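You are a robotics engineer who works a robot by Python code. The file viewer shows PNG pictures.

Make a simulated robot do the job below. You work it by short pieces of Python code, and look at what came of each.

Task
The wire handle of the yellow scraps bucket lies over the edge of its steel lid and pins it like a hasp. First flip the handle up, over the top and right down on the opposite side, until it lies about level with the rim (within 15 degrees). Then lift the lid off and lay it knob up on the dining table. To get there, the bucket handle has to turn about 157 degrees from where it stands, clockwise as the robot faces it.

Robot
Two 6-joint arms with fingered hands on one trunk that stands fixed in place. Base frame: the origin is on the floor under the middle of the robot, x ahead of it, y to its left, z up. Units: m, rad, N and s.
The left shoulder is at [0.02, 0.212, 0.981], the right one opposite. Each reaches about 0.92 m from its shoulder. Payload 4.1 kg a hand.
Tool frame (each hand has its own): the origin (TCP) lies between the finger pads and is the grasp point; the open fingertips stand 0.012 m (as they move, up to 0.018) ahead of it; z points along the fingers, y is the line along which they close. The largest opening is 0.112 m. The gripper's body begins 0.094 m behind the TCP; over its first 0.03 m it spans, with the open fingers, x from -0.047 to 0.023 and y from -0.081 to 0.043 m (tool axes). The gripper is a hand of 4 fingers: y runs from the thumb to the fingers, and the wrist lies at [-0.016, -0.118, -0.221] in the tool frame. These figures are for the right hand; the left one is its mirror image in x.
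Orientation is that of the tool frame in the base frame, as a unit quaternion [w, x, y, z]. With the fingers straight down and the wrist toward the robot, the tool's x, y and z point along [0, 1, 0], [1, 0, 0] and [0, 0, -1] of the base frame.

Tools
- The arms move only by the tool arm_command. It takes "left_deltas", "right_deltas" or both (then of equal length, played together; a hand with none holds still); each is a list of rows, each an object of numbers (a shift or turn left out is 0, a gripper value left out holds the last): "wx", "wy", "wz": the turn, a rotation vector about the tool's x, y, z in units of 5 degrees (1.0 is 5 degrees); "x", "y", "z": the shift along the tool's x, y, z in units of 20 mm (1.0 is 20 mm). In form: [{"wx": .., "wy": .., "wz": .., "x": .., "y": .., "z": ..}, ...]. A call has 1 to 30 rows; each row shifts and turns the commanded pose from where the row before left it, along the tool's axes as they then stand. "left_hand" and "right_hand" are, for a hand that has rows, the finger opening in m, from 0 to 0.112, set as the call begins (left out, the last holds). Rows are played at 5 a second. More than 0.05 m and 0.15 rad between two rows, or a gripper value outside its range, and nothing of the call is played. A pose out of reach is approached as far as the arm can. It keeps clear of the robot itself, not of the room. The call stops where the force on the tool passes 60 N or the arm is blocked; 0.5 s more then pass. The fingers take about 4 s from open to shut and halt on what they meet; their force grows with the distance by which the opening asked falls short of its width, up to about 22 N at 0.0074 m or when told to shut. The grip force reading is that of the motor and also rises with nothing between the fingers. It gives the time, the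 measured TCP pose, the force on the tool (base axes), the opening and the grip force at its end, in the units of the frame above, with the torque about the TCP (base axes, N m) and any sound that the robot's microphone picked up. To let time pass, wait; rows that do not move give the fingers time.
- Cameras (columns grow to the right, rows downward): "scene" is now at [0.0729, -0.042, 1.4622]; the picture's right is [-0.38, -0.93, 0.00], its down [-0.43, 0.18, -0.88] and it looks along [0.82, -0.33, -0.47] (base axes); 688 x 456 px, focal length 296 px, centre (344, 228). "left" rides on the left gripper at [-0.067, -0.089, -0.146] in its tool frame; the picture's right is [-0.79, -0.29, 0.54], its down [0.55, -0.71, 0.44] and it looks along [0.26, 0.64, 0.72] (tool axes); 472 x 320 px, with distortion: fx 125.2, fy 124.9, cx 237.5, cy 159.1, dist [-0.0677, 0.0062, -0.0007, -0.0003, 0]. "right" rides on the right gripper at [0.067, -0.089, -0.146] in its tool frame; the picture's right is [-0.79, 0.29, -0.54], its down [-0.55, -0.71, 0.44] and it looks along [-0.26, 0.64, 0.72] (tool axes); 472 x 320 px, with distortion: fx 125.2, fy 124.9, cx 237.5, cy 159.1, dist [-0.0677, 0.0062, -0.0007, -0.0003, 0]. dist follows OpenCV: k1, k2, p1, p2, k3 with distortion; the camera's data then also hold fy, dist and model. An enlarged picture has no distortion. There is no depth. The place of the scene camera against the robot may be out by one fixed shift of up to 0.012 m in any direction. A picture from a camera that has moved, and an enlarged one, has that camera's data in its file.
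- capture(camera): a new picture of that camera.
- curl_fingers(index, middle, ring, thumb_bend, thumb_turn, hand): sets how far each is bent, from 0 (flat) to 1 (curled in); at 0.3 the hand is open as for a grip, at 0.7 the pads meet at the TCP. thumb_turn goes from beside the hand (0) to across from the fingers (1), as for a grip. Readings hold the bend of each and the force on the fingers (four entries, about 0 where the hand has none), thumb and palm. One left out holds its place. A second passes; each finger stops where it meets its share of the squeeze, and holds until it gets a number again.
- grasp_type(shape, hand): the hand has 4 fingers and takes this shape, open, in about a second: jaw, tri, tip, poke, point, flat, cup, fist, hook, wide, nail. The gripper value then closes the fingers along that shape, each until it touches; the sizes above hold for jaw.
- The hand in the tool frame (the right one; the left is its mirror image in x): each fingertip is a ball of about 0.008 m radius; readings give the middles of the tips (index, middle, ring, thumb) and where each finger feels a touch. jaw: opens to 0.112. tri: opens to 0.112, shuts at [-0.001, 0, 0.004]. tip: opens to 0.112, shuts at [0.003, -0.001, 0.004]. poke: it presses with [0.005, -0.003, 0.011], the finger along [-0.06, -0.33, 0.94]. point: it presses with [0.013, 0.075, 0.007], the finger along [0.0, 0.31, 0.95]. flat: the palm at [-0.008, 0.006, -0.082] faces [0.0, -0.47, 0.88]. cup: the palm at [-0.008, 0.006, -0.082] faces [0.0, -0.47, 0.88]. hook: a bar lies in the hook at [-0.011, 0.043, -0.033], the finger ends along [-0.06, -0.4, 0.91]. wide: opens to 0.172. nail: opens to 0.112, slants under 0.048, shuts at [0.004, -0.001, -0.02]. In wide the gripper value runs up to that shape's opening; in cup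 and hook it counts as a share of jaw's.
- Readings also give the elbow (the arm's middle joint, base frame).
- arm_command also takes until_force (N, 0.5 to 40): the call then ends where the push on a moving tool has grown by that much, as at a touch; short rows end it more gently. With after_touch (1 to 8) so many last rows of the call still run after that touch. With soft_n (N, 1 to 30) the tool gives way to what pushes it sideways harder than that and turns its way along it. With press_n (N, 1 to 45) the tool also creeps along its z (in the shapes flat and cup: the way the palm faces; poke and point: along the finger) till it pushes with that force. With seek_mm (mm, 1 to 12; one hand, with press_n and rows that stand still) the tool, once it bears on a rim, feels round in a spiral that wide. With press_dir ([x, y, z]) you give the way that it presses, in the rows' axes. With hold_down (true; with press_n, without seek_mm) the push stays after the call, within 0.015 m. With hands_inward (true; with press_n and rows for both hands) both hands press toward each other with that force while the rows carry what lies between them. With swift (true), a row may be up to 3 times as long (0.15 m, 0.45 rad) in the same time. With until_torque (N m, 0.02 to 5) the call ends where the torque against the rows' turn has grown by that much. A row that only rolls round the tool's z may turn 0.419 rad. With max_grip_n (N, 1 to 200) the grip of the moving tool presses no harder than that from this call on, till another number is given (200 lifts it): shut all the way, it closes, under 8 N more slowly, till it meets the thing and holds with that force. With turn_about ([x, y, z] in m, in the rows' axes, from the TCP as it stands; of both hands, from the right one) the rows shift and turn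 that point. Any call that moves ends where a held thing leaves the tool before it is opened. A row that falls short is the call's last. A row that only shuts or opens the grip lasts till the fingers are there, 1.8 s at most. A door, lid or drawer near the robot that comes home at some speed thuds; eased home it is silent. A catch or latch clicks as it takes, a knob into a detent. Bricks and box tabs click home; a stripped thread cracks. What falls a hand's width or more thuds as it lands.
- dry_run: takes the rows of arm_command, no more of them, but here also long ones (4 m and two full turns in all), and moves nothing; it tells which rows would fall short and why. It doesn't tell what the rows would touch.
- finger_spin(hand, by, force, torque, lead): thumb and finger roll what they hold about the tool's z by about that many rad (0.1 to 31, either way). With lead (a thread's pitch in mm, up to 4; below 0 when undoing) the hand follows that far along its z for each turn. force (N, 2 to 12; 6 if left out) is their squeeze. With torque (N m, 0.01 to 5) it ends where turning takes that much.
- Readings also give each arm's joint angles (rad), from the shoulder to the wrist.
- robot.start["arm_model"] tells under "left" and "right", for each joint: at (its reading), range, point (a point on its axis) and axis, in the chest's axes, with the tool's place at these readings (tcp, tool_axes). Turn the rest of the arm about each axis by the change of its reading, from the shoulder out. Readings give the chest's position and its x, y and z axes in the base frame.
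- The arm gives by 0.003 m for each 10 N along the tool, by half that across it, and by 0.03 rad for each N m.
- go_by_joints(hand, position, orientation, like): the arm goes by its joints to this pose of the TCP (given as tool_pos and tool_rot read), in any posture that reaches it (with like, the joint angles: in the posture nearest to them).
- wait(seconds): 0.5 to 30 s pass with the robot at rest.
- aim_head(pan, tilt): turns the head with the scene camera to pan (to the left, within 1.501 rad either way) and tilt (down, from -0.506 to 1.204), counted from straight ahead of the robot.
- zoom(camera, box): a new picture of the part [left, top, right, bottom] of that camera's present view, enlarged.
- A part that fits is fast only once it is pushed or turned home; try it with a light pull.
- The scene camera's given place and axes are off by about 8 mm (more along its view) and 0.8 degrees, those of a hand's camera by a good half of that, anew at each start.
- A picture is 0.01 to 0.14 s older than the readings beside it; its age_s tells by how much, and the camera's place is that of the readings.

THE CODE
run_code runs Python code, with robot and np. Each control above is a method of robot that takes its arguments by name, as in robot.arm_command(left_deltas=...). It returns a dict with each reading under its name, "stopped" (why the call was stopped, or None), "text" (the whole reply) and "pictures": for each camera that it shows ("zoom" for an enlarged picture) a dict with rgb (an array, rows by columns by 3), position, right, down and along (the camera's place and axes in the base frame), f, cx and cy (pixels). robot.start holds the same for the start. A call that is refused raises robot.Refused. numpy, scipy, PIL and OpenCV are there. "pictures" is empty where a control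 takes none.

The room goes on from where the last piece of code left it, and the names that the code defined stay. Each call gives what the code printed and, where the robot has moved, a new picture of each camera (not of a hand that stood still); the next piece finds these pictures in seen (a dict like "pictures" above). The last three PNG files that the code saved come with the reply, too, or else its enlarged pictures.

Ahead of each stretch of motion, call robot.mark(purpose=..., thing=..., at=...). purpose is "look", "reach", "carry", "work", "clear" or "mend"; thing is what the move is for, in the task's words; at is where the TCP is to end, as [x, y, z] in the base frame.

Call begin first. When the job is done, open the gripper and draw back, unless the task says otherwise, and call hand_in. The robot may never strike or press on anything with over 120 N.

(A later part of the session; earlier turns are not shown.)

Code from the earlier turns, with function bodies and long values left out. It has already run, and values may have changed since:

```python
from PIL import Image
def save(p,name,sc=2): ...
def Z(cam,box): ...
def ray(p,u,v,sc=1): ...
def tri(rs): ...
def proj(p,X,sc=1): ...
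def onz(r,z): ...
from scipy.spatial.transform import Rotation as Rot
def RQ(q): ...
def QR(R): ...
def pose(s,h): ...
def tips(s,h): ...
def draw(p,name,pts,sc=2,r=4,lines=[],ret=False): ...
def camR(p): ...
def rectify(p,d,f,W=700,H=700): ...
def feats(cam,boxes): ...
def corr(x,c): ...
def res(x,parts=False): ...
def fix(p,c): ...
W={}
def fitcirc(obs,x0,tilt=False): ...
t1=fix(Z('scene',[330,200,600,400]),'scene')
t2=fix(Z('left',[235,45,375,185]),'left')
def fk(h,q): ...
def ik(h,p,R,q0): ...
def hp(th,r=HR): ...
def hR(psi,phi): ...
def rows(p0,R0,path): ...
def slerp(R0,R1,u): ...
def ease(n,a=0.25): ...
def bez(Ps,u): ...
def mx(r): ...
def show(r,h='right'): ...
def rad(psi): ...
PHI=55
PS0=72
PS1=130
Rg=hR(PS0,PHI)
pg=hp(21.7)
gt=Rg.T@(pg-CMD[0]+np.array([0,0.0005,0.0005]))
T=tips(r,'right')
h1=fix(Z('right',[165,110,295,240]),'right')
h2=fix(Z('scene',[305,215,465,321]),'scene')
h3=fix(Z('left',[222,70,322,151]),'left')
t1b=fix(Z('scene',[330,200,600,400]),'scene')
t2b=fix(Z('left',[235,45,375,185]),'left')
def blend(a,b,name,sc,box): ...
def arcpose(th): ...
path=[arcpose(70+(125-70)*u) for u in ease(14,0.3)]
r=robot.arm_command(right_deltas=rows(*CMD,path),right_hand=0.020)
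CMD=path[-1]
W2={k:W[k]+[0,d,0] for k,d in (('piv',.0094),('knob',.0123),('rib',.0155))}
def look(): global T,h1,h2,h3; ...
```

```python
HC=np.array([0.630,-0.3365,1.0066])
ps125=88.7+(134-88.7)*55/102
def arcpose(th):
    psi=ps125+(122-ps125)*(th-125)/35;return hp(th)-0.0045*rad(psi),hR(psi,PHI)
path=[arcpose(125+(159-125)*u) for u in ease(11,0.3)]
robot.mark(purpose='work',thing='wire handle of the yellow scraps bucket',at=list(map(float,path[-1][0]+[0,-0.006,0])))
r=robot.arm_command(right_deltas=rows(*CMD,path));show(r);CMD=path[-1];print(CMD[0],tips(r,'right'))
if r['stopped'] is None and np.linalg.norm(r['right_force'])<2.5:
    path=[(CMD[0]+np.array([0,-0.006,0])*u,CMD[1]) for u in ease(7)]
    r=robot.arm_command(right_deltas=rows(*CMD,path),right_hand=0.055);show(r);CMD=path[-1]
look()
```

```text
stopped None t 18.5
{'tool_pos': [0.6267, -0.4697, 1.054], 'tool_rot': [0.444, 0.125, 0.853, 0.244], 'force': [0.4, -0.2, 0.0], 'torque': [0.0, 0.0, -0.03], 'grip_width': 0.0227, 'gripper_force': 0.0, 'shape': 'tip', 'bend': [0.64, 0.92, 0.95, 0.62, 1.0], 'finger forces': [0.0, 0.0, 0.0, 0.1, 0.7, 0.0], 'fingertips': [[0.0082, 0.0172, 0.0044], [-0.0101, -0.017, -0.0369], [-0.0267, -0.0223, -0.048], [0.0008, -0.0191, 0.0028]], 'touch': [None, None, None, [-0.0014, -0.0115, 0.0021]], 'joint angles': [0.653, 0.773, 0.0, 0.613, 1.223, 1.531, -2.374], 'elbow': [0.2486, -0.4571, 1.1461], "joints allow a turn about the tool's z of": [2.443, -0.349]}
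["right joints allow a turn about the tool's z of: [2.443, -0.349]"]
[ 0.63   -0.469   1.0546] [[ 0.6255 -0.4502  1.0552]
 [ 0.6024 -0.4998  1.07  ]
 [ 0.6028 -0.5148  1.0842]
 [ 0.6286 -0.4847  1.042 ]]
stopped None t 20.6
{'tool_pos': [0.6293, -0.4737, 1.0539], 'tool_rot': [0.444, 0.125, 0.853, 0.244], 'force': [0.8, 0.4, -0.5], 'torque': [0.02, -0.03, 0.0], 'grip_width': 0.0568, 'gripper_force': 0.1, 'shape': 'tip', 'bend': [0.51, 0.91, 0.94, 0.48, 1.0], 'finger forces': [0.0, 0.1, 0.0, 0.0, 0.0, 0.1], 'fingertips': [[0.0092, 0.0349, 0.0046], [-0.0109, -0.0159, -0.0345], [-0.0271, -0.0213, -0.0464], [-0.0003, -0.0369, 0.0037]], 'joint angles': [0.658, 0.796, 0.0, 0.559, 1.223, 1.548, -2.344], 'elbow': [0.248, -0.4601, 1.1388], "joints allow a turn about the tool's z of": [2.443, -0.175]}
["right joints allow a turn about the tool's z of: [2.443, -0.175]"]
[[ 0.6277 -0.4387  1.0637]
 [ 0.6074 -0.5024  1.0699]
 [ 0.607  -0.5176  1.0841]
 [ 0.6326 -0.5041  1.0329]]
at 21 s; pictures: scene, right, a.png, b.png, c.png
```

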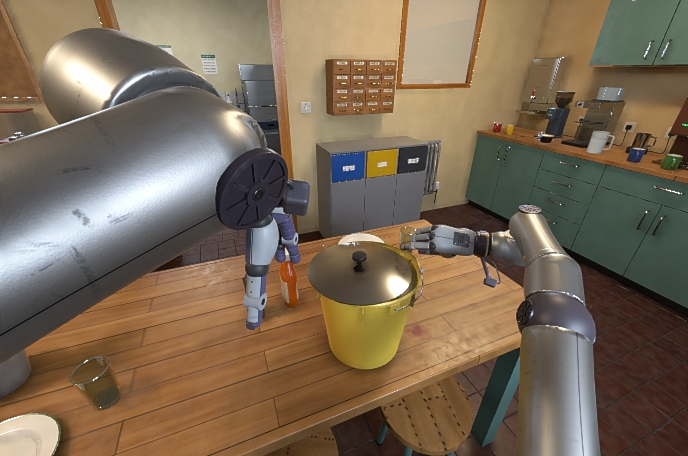

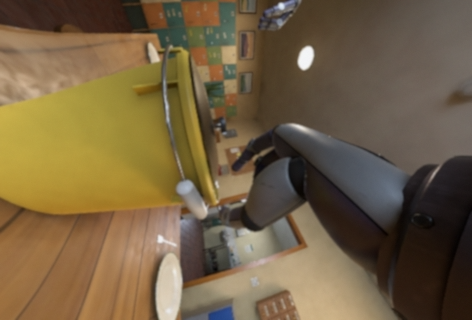

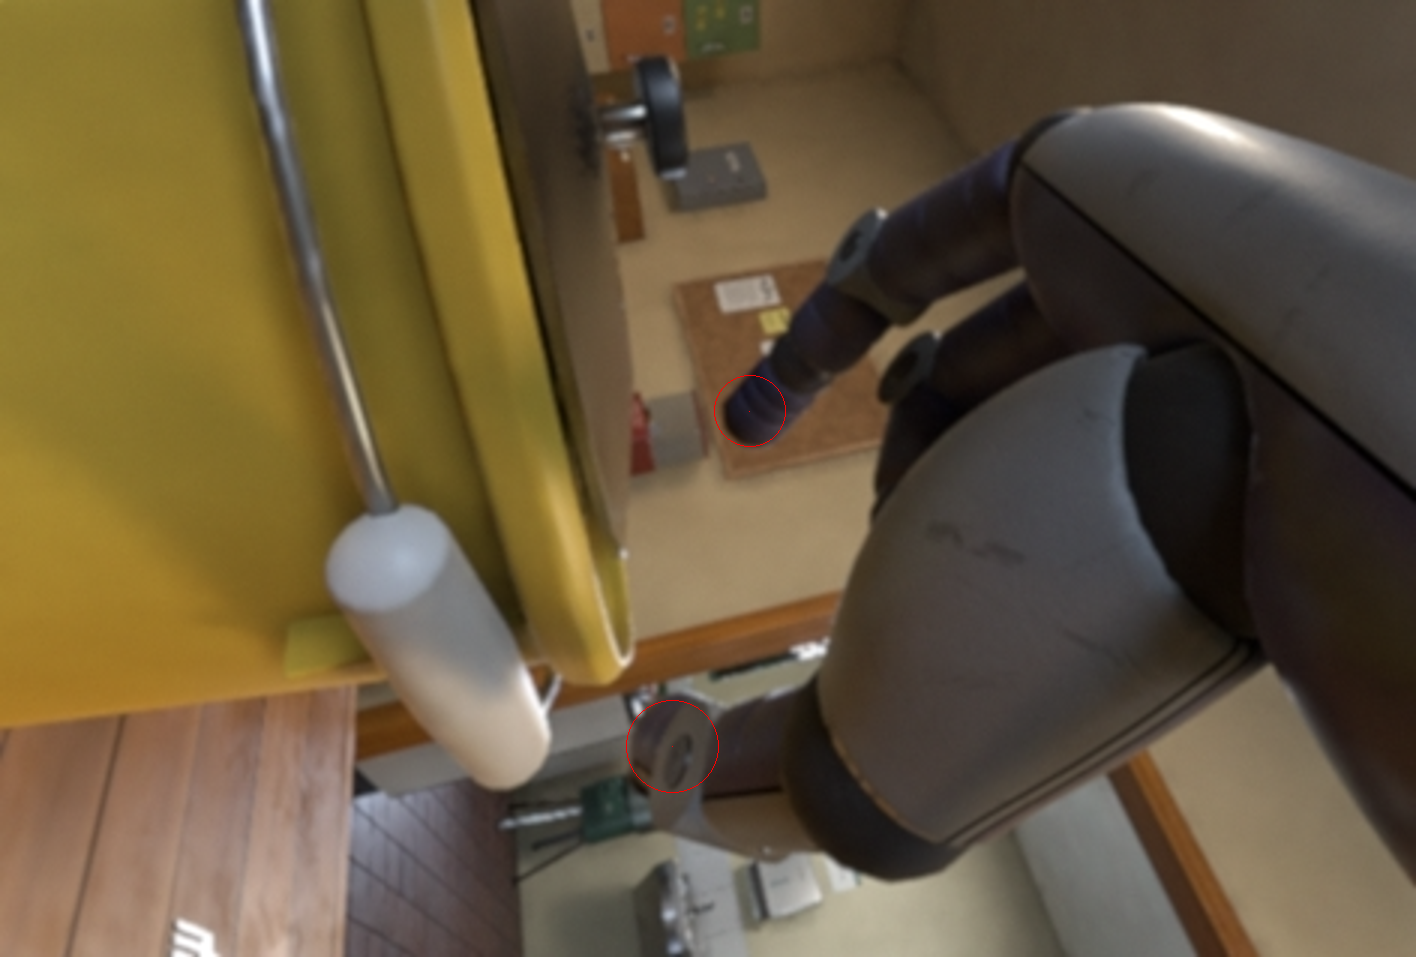

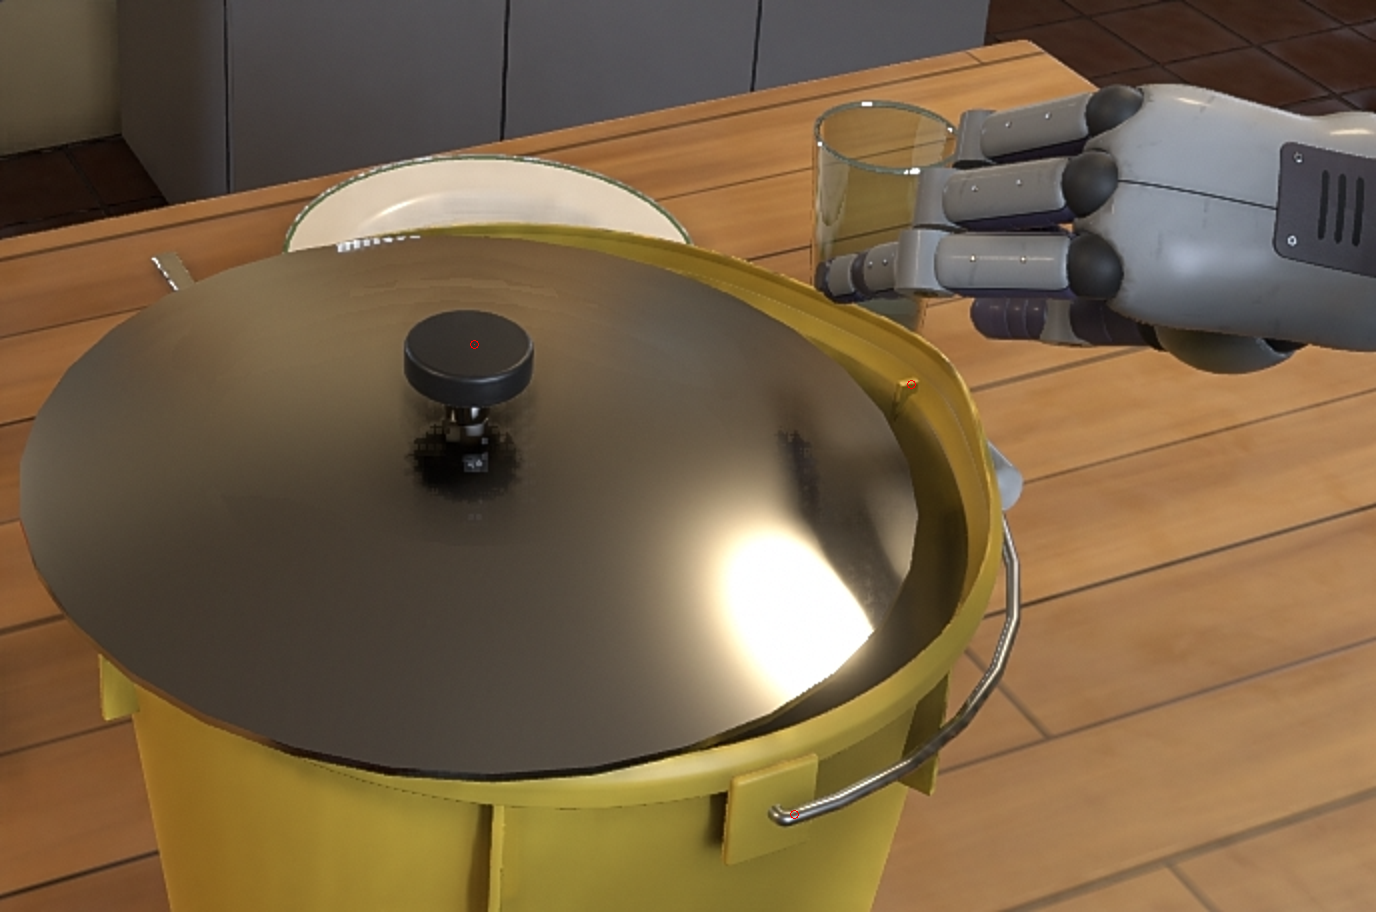

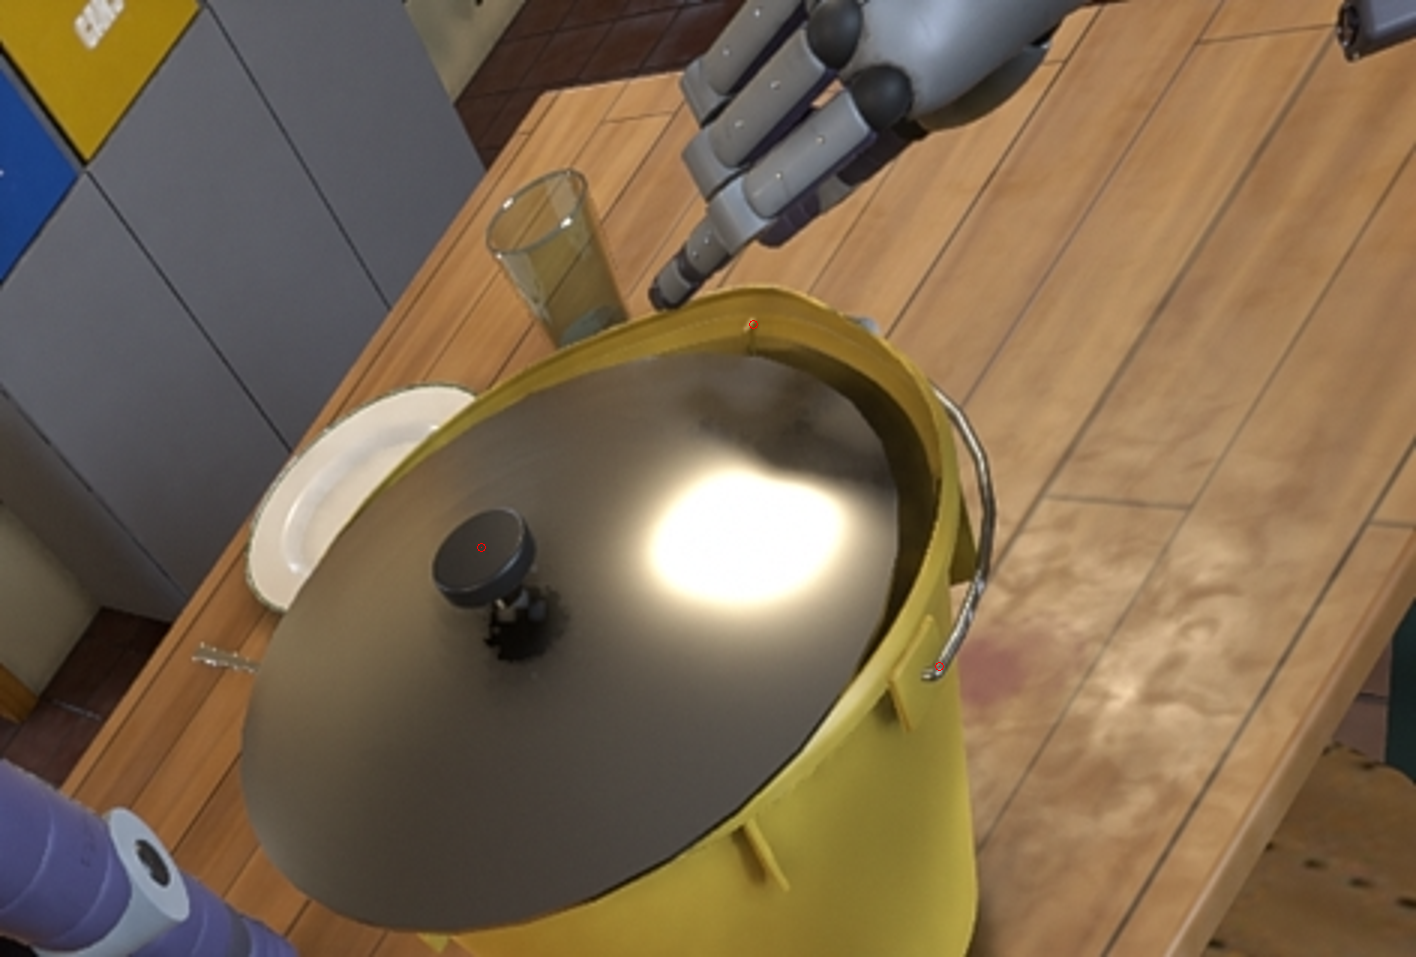

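```python
g,e=tri([ray(h1,388,558,3),ray(h2,995,484,2),ray(h3,860,342,3)]);print('grip end',g,e,'angle',np.degrees(np.arctan2(g[2]-HC[2],g[1]-HC[1]))%360)
K,e=tri([ray(h1,682,115,3),ray(h2,468,344,2),ray(h3,480,553,3)]);print('knob top',K,e)
for nm,uv in (('under',(644,118)),('stem base',(598,124)),('l',(660,57)),('r',(672,178))):
    o,d=ray(h1,*uv,3);print(nm,o+d*((K-o)@d))
def kR(yaw,tilt=0):
    a=np.radians(yaw);y=np.array([np.cos(a),np.sin(a),0]);z=np.array([0,0,-1.]);return np.stack([np.cross(y,z),y,z],1)@Rot.from_rotvec([-np.radians(tilt),0,0]).as_matrix()
for yaw in (-20,0,20,40,60):
    q=np.array(r['right_joint angles'])
    for u in np.linspace(0,1,6): q,e=ik('right',CMD[0]+(K+[0,0,.04]-CMD[0])*u,slerp(CMD[1],kR(yaw),u),q)
    print('yaw',yaw,q.round(2),round(e,4))
q0=np.array([-0.2,0.5,0,1,-0.3,1.4,0])
for pp in ([0.62,-0.66,0.80],[0.62,-0.66,0.95],[0.62,-0.66,1.05],[0.60,-0.64,1.10],[0.62,-0.02,0.80],[0.62,-0.02,1.10]):
    for yaw in (-40,-20,0,20):
        q,e=ik('right',np.array(pp),kR(yaw),q0);pts=fk('right',q)[2];print(pp,yaw,q.round(2),round(e,4),pts[3].round(2),pts[5].round(2))
```

```text
grip end [ 0.5925 -0.4815  0.9996] [0.002503678894096737, 0.001496577493137869, 0.0011133297396628892] angle 182.77265835884555
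knob top [ 0.628  -0.3129  1.073 ] [0.0008160338984494506, 0.00031554226716156976, 0.0009667696254565711]
under [ 0.6282 -0.3118  1.0615]
stem base [ 0.628  -0.3117  1.0468]
l [ 0.6124 -0.3041  1.0697]
r [ 0.6443 -0.3237  1.0669]
yaw -20 [-0.19  0.48  0.    1.21 -0.74  1.    0.7 ] 0.0
yaw 0 [-0.14  0.48  0.    1.1  -0.44  0.97  0.16] 0.0
yaw 20 [-0.07  0.56  0.    0.84 -0.13  1.14 -0.37] 0.0
yaw 40 [-0.01  0.83  0.    0.21  0.08  1.62 -0.75] 0.0028
yaw 60 [ 0.02  0.84  0.    0.18  0.22  1.74 -1.05] 0.0311
[0.62, -0.66, 0.8] -40 [ 0.54  0.91  0.    1.05 -0.81  0.45  0.67] 0.0 [ 0.29 -0.43  1.11] [ 0.52 -0.6   1.02]
[0.62, -0.66, 0.8] -20 [ 0.57  0.98  0.    0.73 -0.15  0.62 -0.25] 0.0 [ 0.3  -0.44  1.09] [ 0.5  -0.64  1.02]
[0.62, -0.66, 0.8] 0 [ 0.62  1.18  0.    0.19  0.14  1.05 -0.76] 0.009 [ 0.31 -0.44  1.01] [ 0.49 -0.67  1.02]
[0.62, -0.66, 0.8] 20 [ 0.65  1.17  0.    0.16  0.29  1.19 -1.13] 0.0379 [ 0.3  -0.45  1.01] [ 0.48 -0.68  1.02]
[0.62, -0.66, 0.95] -40 [ 0.44  0.85  0.    0.62 -0.51  0.89  0.32] 0.0 [ 0.3  -0.41  1.14] [ 0.52 -0.6   1.17]
[0.62, -0.66, 0.95] -20 [ 0.5   0.97  0.    0.26 -0.16  1.09 -0.25] 0.0065 [ 0.31 -0.42  1.1 ] [ 0.5  -0.63  1.17]
[0.62, -0.66, 0.95] 0 [ 0.55  0.97  0.    0.21  0.08  1.19 -0.66] 0.0279 [ 0.3  -0.43  1.09] [ 0.48 -0.65  1.16]
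[0.62, -0.66, 0.95] 20 [ 0.58  0.97  0.    0.17  0.24  1.32 -1.01] 0.056 [ 0.29 -0.44  1.09] [ 0.47 -0.67  1.15]
[0.62, -0.66, 1.05] -40 [ 0.38  0.85  0.    0.33 -0.49  1.14  0.23] 0.0223 [ 0.3  -0.39  1.15] [ 0.5  -0.58  1.26]
[0.62, -0.66, 1.05] -20 [ 0.44  0.84  0.    0.27 -0.21  1.16 -0.21] 0.033 [ 0.29 -0.41  1.15] [ 0.47 -0.61  1.25]
[0.62, -0.66, 1.05] 0 [ 0.49  0.84  0.    0.22  0.03  1.25 -0.6 ] 0.0535 [ 0.29 -0.42  1.14] [ 0.46 -0.63  1.24]
[0.62, -0.66, 1.05] 20 [ 0.53  0.84  0.    0.18  0.2   1.38 -0.94] 0.0807 [ 0.28 -0.43  1.14] [ 0.44 -0.65  1.24]
[0.6, -0.64, 1.1] -40 [ 0.33  0.77  0.    0.34 -0.51  1.23  0.24] 0.0204 [ 0.29 -0.38  1.18] [ 0.48 -0.56  1.31]
[0.6, -0.64, 1.1] -20 [ 0.39  0.76  0.    0.28 -0.24  1.25 -0.18] 0.0306 [ 0.28 -0.4   1.17] [ 0.46 -0.59  1.3 ]
[0.6, -0.64, 1.1] 0 [ 0.45  0.76  0.    0.23 -0.    1.33 -0.57] 0.0505 [ 0.27 -0.41  1.17] [ 0.44 -0.61  1.29]
[0.6, -0.64, 1.1] 20 [ 0.49  0.76  0.    0.19  0.18  1.45 -0.9 ] 0.0771 [ 0.27 -0.42  1.16] [ 0.43 -0.63  1.28]
[0.62, -0.02, 0.8] -40 [-0.5   1.05  0.    1.6  -1.32  0.94  2.18] 0.0 [ 0.32 -0.11  1.18] [0.52 0.04 1.02]
[0.62, -0.02, 0.8] -20 [-0.42  0.97  0.    1.76 -1.61  0.72  2.11] 0.0 [ 0.32 -0.15  1.2 ] [0.5  0.   1.02]
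[0.62, -0.02, 0.8] 0 [-0.31  0.91  0.    1.83 -1.91  0.49  2.01] 0.0 [ 0.32 -0.19  1.2 ] [ 0.5  -0.04  1.02]
[0.62, -0.02, 0.8] 20 [-0.21  0.89  0.    1.81 -2.15  0.24  1.86] 0.0 [ 0.33 -0.22  1.2 ] [ 0.51 -0.08  1.02]
[0.62, -0.02, 1.1] -40 [-0.68  0.94  0.    0.79 -0.9   1.52  1.39] 0.0 [ 0.27 -0.09  1.23] [0.52 0.04 1.32]
[0.62, -0.02, 1.1] -20 [-0.66  0.77  0.    1.08 -0.87  1.22  1.18] 0.0 [ 0.25 -0.13  1.27] [0.5  0.   1.32]
[0.62, -0.02, 1.1] 0 [-0.61  0.69  0.    1.17 -0.74  1.01  0.82] 0.0 [ 0.24 -0.16  1.28] [ 0.5  -0.04  1.32]
[0.62, -0.02, 1.1] 20 [-0.56  0.67  0.    1.11 -0.48  0.93  0.31] 0.0 [ 0.24 -0.17  1.28] [ 0.51 -0.08  1.32]
at 21 s; pictures: none, as the robot has not moved
```

```python
Rk=kR(-20);pk=np.array([K[0],K[1],1.068])-Rk@np.array([-0.001,-0.0008,0]);prek=pk+[0,0,0.035]
us=ease(24,0.22)
def sm(u,a,b): t=np.clip((u-a)/(b-a),0,1);return t
path=[(bez([CMD[0],CMD[0]+[-0.03,0,0.10],prek+[-0.02,-0.03,0.06],prek],u),slerp(CMD[1],Rk,u)) for u in us]
pt=np.array([[0.012,0.063,0.004],[-0.011,0.064,0.004],[-0.034,0.064,0],[0,-0.064,0.002],[0.067,-0.089,-0.146]])
q=np.array(r['right_joint angles'])
def clr(X):
    d=np.linalg.norm(X[:2]-HC[:2]);return min(np.hypot(max(d-0.15,0),max(X[2]-(1.03+0.017*max(0,1-(d/0.14)**2)),0)),np.linalg.norm(X-K)-0.019)
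for p,R in path:
    q,e=ik('right',p,R,q);print(p,q.round(2),round(e,4),np.array([clr(p+R@x) for x in pt]).round(3))
rr=rows(*CMD,path);print(mx(rr));print(robot.dry_run(right_deltas=rr)['text'])
```

```text
[ 0.6295 -0.475   1.0561] [ 0.66  0.79  0.    0.57  1.22  1.53 -2.34] 0.0 [0.037 0.055 0.075 0.042 0.128]
[ 0.6282 -0.4749  1.0605] [ 0.65  0.76  0.    0.62  1.22  1.51 -2.34] 0.0 [0.042 0.06  0.08  0.042 0.128]
[ 0.6261 -0.4742  1.0676] [ 0.65  0.71  0.    0.68  1.21  1.46 -2.32] 0.0 [0.05  0.068 0.087 0.041 0.127]
[ 0.6235 -0.4726  1.077 ] [ 0.63  0.65  0.    0.77  1.2   1.39 -2.3 ] 0.0 [0.06  0.077 0.096 0.04  0.126]
[ 0.6204 -0.4691  1.0881] [ 0.61  0.58  0.    0.86  1.18  1.3  -2.25] 0.0 [0.072 0.088 0.107 0.04  0.127]
[ 0.6174 -0.4635  1.0997] [ 0.58  0.51  0.    0.96  1.15  1.19 -2.18] 0.0 [0.084 0.099 0.117 0.042 0.13 ]
[ 0.615  -0.4564  1.1099] [ 0.54  0.44  0.    1.04  1.11  1.08 -2.1 ] 0.0 [0.092 0.108 0.125 0.046 0.134]
[ 0.6132 -0.4479  1.1185] [ 0.49  0.38  0.    1.12  1.06  0.96 -2.  ] 0.0 [0.093 0.114 0.131 0.052 0.14 ]
[ 0.6118 -0.4383  1.1257] [ 0.43  0.33  0.    1.18  0.98  0.84 -1.87] 0.0 [0.094 0.115 0.136 0.059 0.148]
[ 0.611  -0.4277  1.1315] [ 0.36  0.29  0.    1.24  0.87  0.72 -1.71] 0.0 [0.094 0.114 0.137 0.065 0.157]
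[ 0.6107 -0.4165  1.1358] [ 0.28  0.26  0.    1.29  0.72  0.61 -1.5 ] 0.0 [0.093 0.112 0.134 0.069 0.167]
[ 0.6108 -0.4049  1.1388] [ 0.19  0.23  0.    1.35  0.51  0.5  -1.22] 0.0 [0.091 0.11  0.131 0.071 0.177]
[ 0.6113 -0.3929  1.1404] [ 0.11  0.22  0.    1.42  0.22  0.42 -0.87] 0.0 [0.089 0.106 0.126 0.073 0.186]
[ 0.6123 -0.381   1.1406] [ 0.04  0.21  0.    1.49 -0.12  0.36 -0.46] 0.0 [0.085 0.101 0.12  0.074 0.195]
[ 0.6136 -0.3692  1.1396] [-0.01  0.22  0.    1.55 -0.43  0.37 -0.08] 0.0 [0.082 0.095 0.113 0.074 0.204]
[ 0.6152 -0.3578  1.1372] [-0.05  0.23  0.    1.56 -0.63  0.43  0.2 ] 0.0 [0.077 0.089 0.106 0.074 0.205]
[ 0.6172 -0.347   1.1335] [-0.08  0.26  0.    1.54 -0.73  0.52  0.38] 0.0 [0.072 0.082 0.097 0.071 0.204]
[ 0.6195 -0.337   1.1286] [-0.12  0.3   0.    1.5  -0.78  0.62  0.5 ] 0.0 [0.067 0.075 0.088 0.065 0.202]
[ 0.6221 -0.328   1.1224] [-0.15  0.35  0.    1.44 -0.79  0.72  0.59] 0.0 [0.062 0.067 0.079 0.059 0.199]
[ 0.6244 -0.3214  1.1162] [-0.17  0.39  0.    1.38 -0.79  0.81  0.65] 0.0 [0.057 0.061 0.072 0.056 0.197]
[ 0.6264 -0.3169  1.1108] [-0.18  0.43  0.    1.33 -0.78  0.88  0.69] 0.0 [0.054 0.056 0.066 0.053 0.194]
[ 0.6279 -0.3141  1.1066] [-0.18  0.45  0.    1.29 -0.77  0.93  0.71] 0.0 [0.052 0.054 0.062 0.051 0.191]
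[ 0.6288 -0.3127  1.1039] [-0.19  0.47  0.    1.26 -0.76  0.95  0.72] 0.0 [0.051 0.052 0.06  0.05  0.19 ]
[ 0.6291 -0.3122  1.103 ] [-0.19  0.48  0.    1.25 -0.76  0.96  0.72] 0.0 [0.051 0.052 0.059 0.05  0.189]
(np.float64(0.013243640195111166), np.float64(0.09994616394405599))
every row is in reach
right fingertips at the last pose, as now bent (base frame): [[0.663, -0.315, 1.098], [0.609, -0.317, 1.138], [0.599, -0.33, 1.149], [0.594, -0.3, 1.099]]
at 21 s; pictures: scene
```

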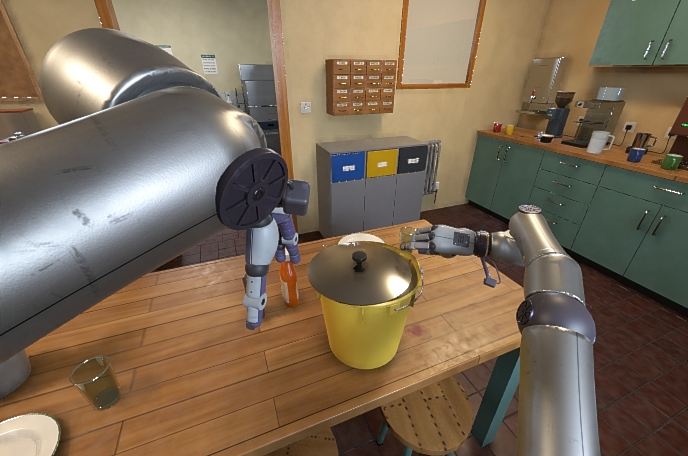

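```python
robot.mark(purpose='reach',thing='knob of the steel lid',at=list(map(float,pk)))
r=robot.grasp_type(shape='tri',hand='right');show(r)
r=robot.arm_command(right_deltas=rr,right_hand=0.058);show(r);CMD=path[-1]
print(CMD[0],Rot.from_matrix(Rk.T@pose(r,'right')[1]).as_rotvec())
T=tips(r,'right');print(T)
h1=fix(Z('right',[165,110,295,240]),'right');draw(h1,'a.png',[T[0],T[1],T[3],K],3,0.008)
h2=fix(Z('scene',[305,215,465,321]),'scene');draw(h2,'b.png',[T[0],T[1],T[3],K],2,0.008)
```

```text
stopped None t 21.5
{'tool_pos': [0.6294, -0.4737, 1.0539], 'tool_rot': [0.444, 0.125, 0.853, 0.244], 'force': [0.3, -0.1, -0.1], 'torque': [-0.04, -0.01, -0.02], 'grip_width': 0.1061, 'gripper_force': 0.1, 'shape': 'tri', 'bend': [0.31, 0.36, 0.94, 0.31, 0.98], 'finger forces': [0.0, 0.0, 0.0, 0.0, 0.0, 0.0], 'fingertips': [[0.0126, 0.061, 0.0043], [-0.0111, 0.0553, 0.0047], [-0.0271, -0.0213, -0.0464], [0.0005, -0.0632, 0.0022]], 'joint angles': [0.658, 0.794, 0.0, 0.56, 1.223, 1.546, -2.346], 'elbow': [0.248, -0.4601, 1.1388]}
[]
stopped None t 26.8
{'tool_pos': [0.6277, -0.3107, 1.1031], 'tool_rot': [0.002, 0.818, 0.576, 0.0], 'force': [0.0, 0.5, -0.6], 'torque': [-0.04, -0.02, 0.04], 'grip_width': 0.0576, 'gripper_force': 0.0, 'shape': 'tri', 'bend': [0.49, 0.49, 0.94, 0.49, 1.0], 'finger forces': [0.0, 0.0, 0.0, 0.0, 0.1, 0.0], 'fingertips': [[0.0093, 0.0376, 0.0037], [-0.0107, 0.037, 0.0047], [-0.027, -0.0211, -0.0442], [-0.0004, -0.0375, 0.004]], 'joint angles': [-0.188, 0.471, 0.0, 1.265, -0.761, 0.958, 0.728], 'elbow': [0.219, -0.2858, 1.289], "joints allow a turn about the tool's z of": [1.047, -1.047]}
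["right joints allow a turn about the tool's z of: [1.047, -1.047]"]
[ 0.6291 -0.3122  1.103 ] [-0.0033 -0.0023 -0.0053]
[[ 0.6662 -0.3146  1.0995]
 [ 0.6589 -0.3333  1.0985]
 [ 0.5986 -0.3289  1.1473]
 [ 0.5923 -0.2985  1.099 ]]
at 27 s; pictures: scene, right, a.png, b.png
```

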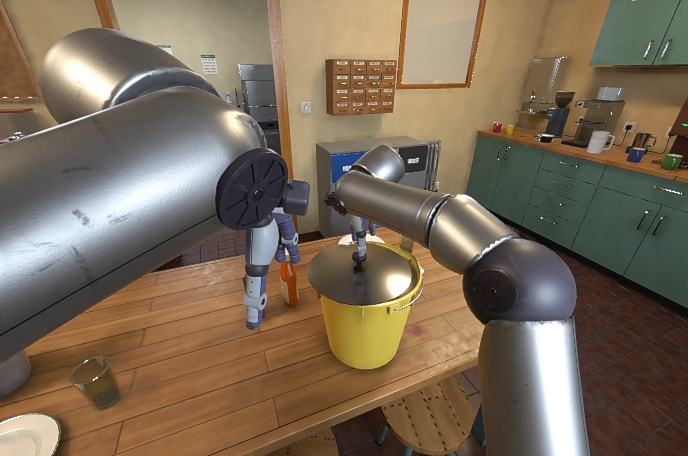

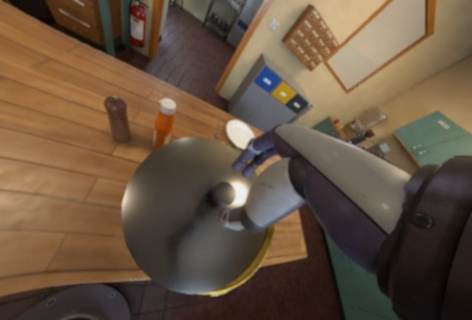

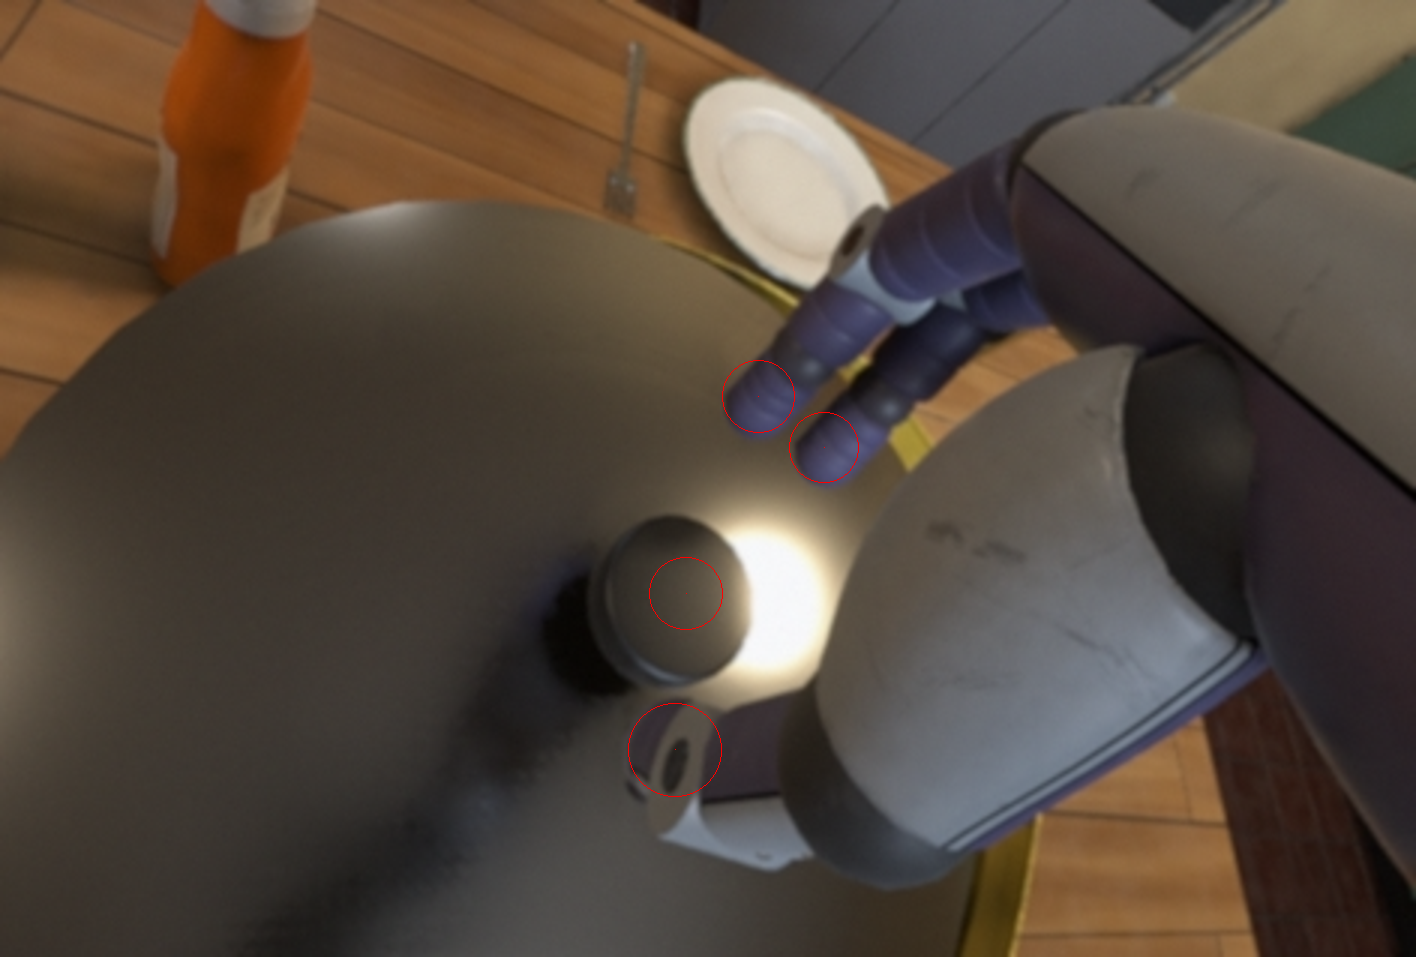

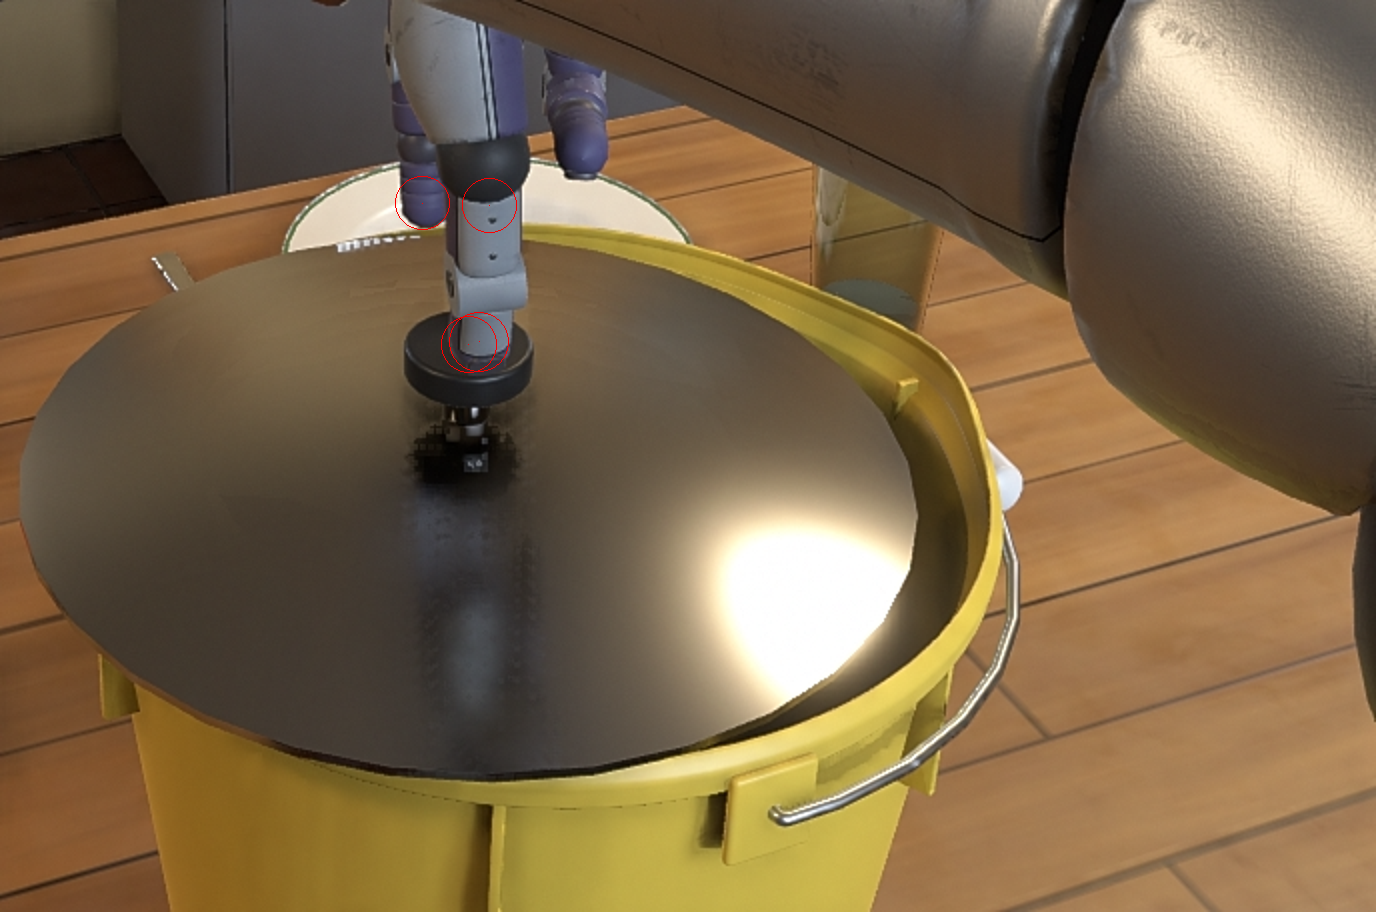

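```python
pk=np.array([0.6295,-0.3122,1.067])
path=[(CMD[0]+(pk-CMD[0])*u,Rk) for u in ease(6)]
r=robot.arm_command(right_deltas=rows(*CMD,path),right_hand=0.05);show(r);CMD=path[-1]
r=robot.arm_command(right_deltas=[{},{},{}],right_hand=0.0,max_grip_n=12);show(r)
T=tips(r,'right');print(T)
h1=fix(Z('right',[165,110,295,240]),'right');save(h1,'a.png',2)
h2=fix(Z('scene',[305,215,465,321]),'scene');save(h2,'b.png',2)
```

```text
stopped None t 28.3
{'tool_pos': [0.6279, -0.3117, 1.0667], 'tool_rot': [0.002, 0.818, 0.576, 0.0], 'force': [-0.4, 0.3, 0.4], 'torque': [-0.04, 0.0, 0.02], 'grip_width': 0.0498, 'gripper_force': 0.1, 'shape': 'tri', 'bend': [0.51, 0.52, 0.94, 0.51, 1.0], 'finger forces': [0.0, 0.1, 0.1, 0.1, 0.0, 0.0], 'fingertips': [[0.0083, 0.0335, 0.0045], [-0.0109, 0.0327, 0.004], [-0.027, -0.0211, -0.0442], [-0.0003, -0.0334, 0.0017]], 'joint angles': [-0.157, 0.459, 0.0, 1.407, -0.826, 0.845, 0.819], 'elbow': [0.2164, -0.2931, 1.2891], "joints allow a turn about the tool's z of": [1.222, -1.222]}
["right joints allow a turn about the tool's z of: [1.222, -1.222]"]
stopped None t 30.4
{'tool_pos': [0.628, -0.3117, 1.0668], 'tool_rot': [0.002, 0.818, 0.576, 0.0], 'force': [-0.4, -0.2, 0.7], 'mean force': [0.4, -0.31, 0.01], 'torque': [-0.03, 0.0, -0.01], 'grip_width': 0.0324, 'gripper_force': 8.7, 'shape': 'tri', 'bend': [0.58, 0.59, 1.0, 0.58, 1.0], 'finger forces': [2.7, 4.2, 0.0, 0.1, 6.6, 0.1], 'fingertips': [[0.0073, 0.0236, 0.0039], [-0.0114, 0.0235, 0.0039], [-0.0268, -0.0254, -0.0598], [0.0005, -0.025, 0.0027]], 'touch': [[0.0067, 0.0192, 0.0042], [-0.0085, 0.0171, 0.0038], None, [0.0004, -0.0175, 0.0023]], 'joint angles': [-0.157, 0.459, 0.0, 1.407, -0.826, 0.845, 0.817], 'elbow': [0.2164, -0.2931, 1.2891], "joints allow a turn about the tool's z of":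 [1.222, -1.222]}
["right joints allow a turn about the tool's z of: [1.222, -1.222]"]
[[ 0.6527 -0.3128  1.063 ]
 [ 0.6463 -0.3304  1.063 ]
 [ 0.5949 -0.3282  1.1266]
 [ 0.6046 -0.3028  1.064 ]]
at 30 s; pictures: scene, right, a.png, b.png
```

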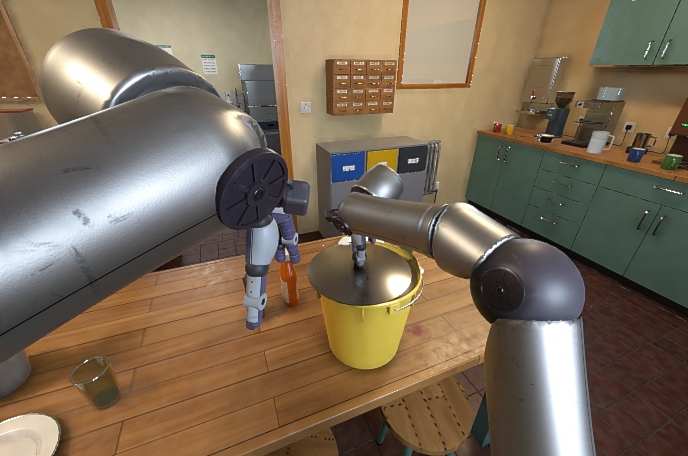

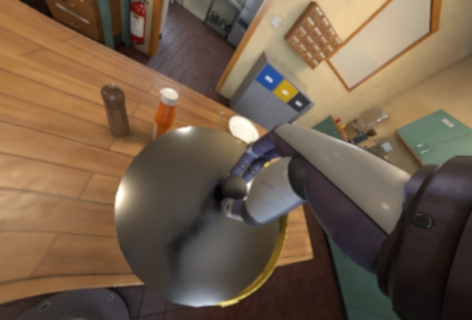

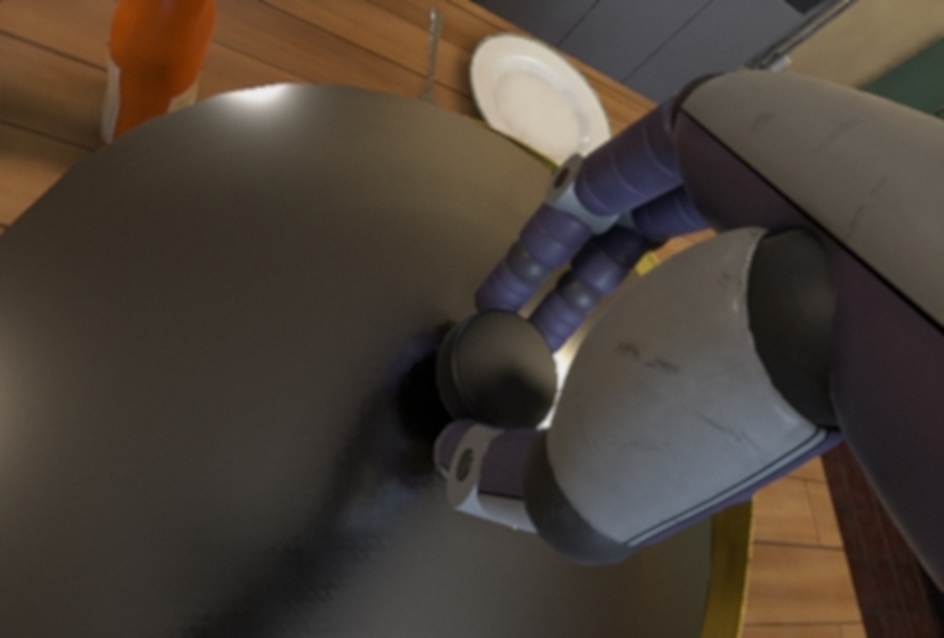

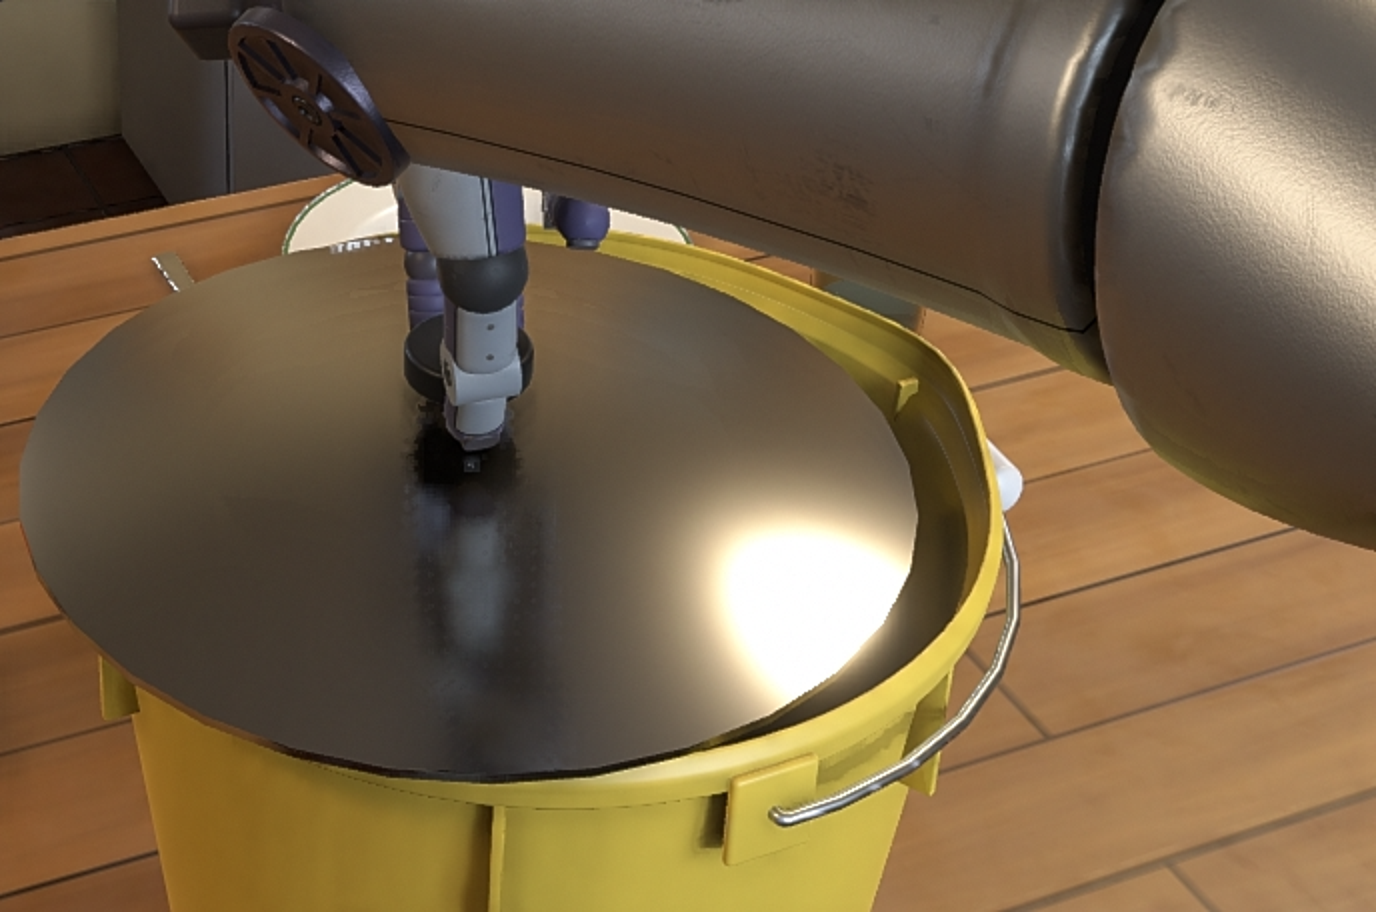

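```python
PL=np.array([0.625,-0.665,0.805])
robot.mark(purpose='carry',thing='steel lid',at=list(map(float,PL)))
path=[(CMD[0]+np.array([0,0,0.05])*u,Rk) for u in ease(8,0.35)]
r=robot.arm_command(right_deltas=rows(*CMD,path),max_grip_n=18);show(r);CMD=path[-1]
h1=fix(Z('right',[165,110,295,240]),'right');save(h1,'a.png',2)
h2=fix(Z('scene',[295,215,455,321]),'scene');save(h2,'b.png',2)
h3=fix(Z('left',[212,70,322,160]),'left');save(h3,'c.png',2)
```

```text
stopped None t 32.5
{'tool_pos': [0.6278, -0.3126, 1.1169], 'tool_rot': [0.002, 0.818, 0.576, 0.0], 'force': [-0.8, -0.2, -3.8], 'torque': [-0.03, 0.01, -0.03], 'grip_width': 0.031, 'gripper_force': 18.0, 'shape': 'tri', 'bend': [0.59, 0.6, 1.0, 0.59, 1.0], 'finger forces': [7.8, 8.7, 0.1, 0.1, 16.4, 0.0], 'fingertips': [[0.0085, 0.0229, 0.0033], [-0.0114, 0.0219, 0.003], [-0.0273, -0.0241, -0.0636], [-0.0013, -0.024, 0.0029]], 'touch': [[0.006, 0.0182, 0.0035], [-0.0091, 0.0169, 0.0036], None, [0.0002, -0.0177, 0.0026]], 'joint angles': [-0.201, 0.48, 0.0, 1.196, -0.737, 1.011, 0.686], 'elbow': [0.2204, -0.279, 1.2876], "joints allow a turn about the tool's z of": [0.873, -0.873]}
["right joints allow a turn about the tool's z of: [0.873, -0.873]"]
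at 32 s; pictures: scene, right, a.png, b.png, c.png
```

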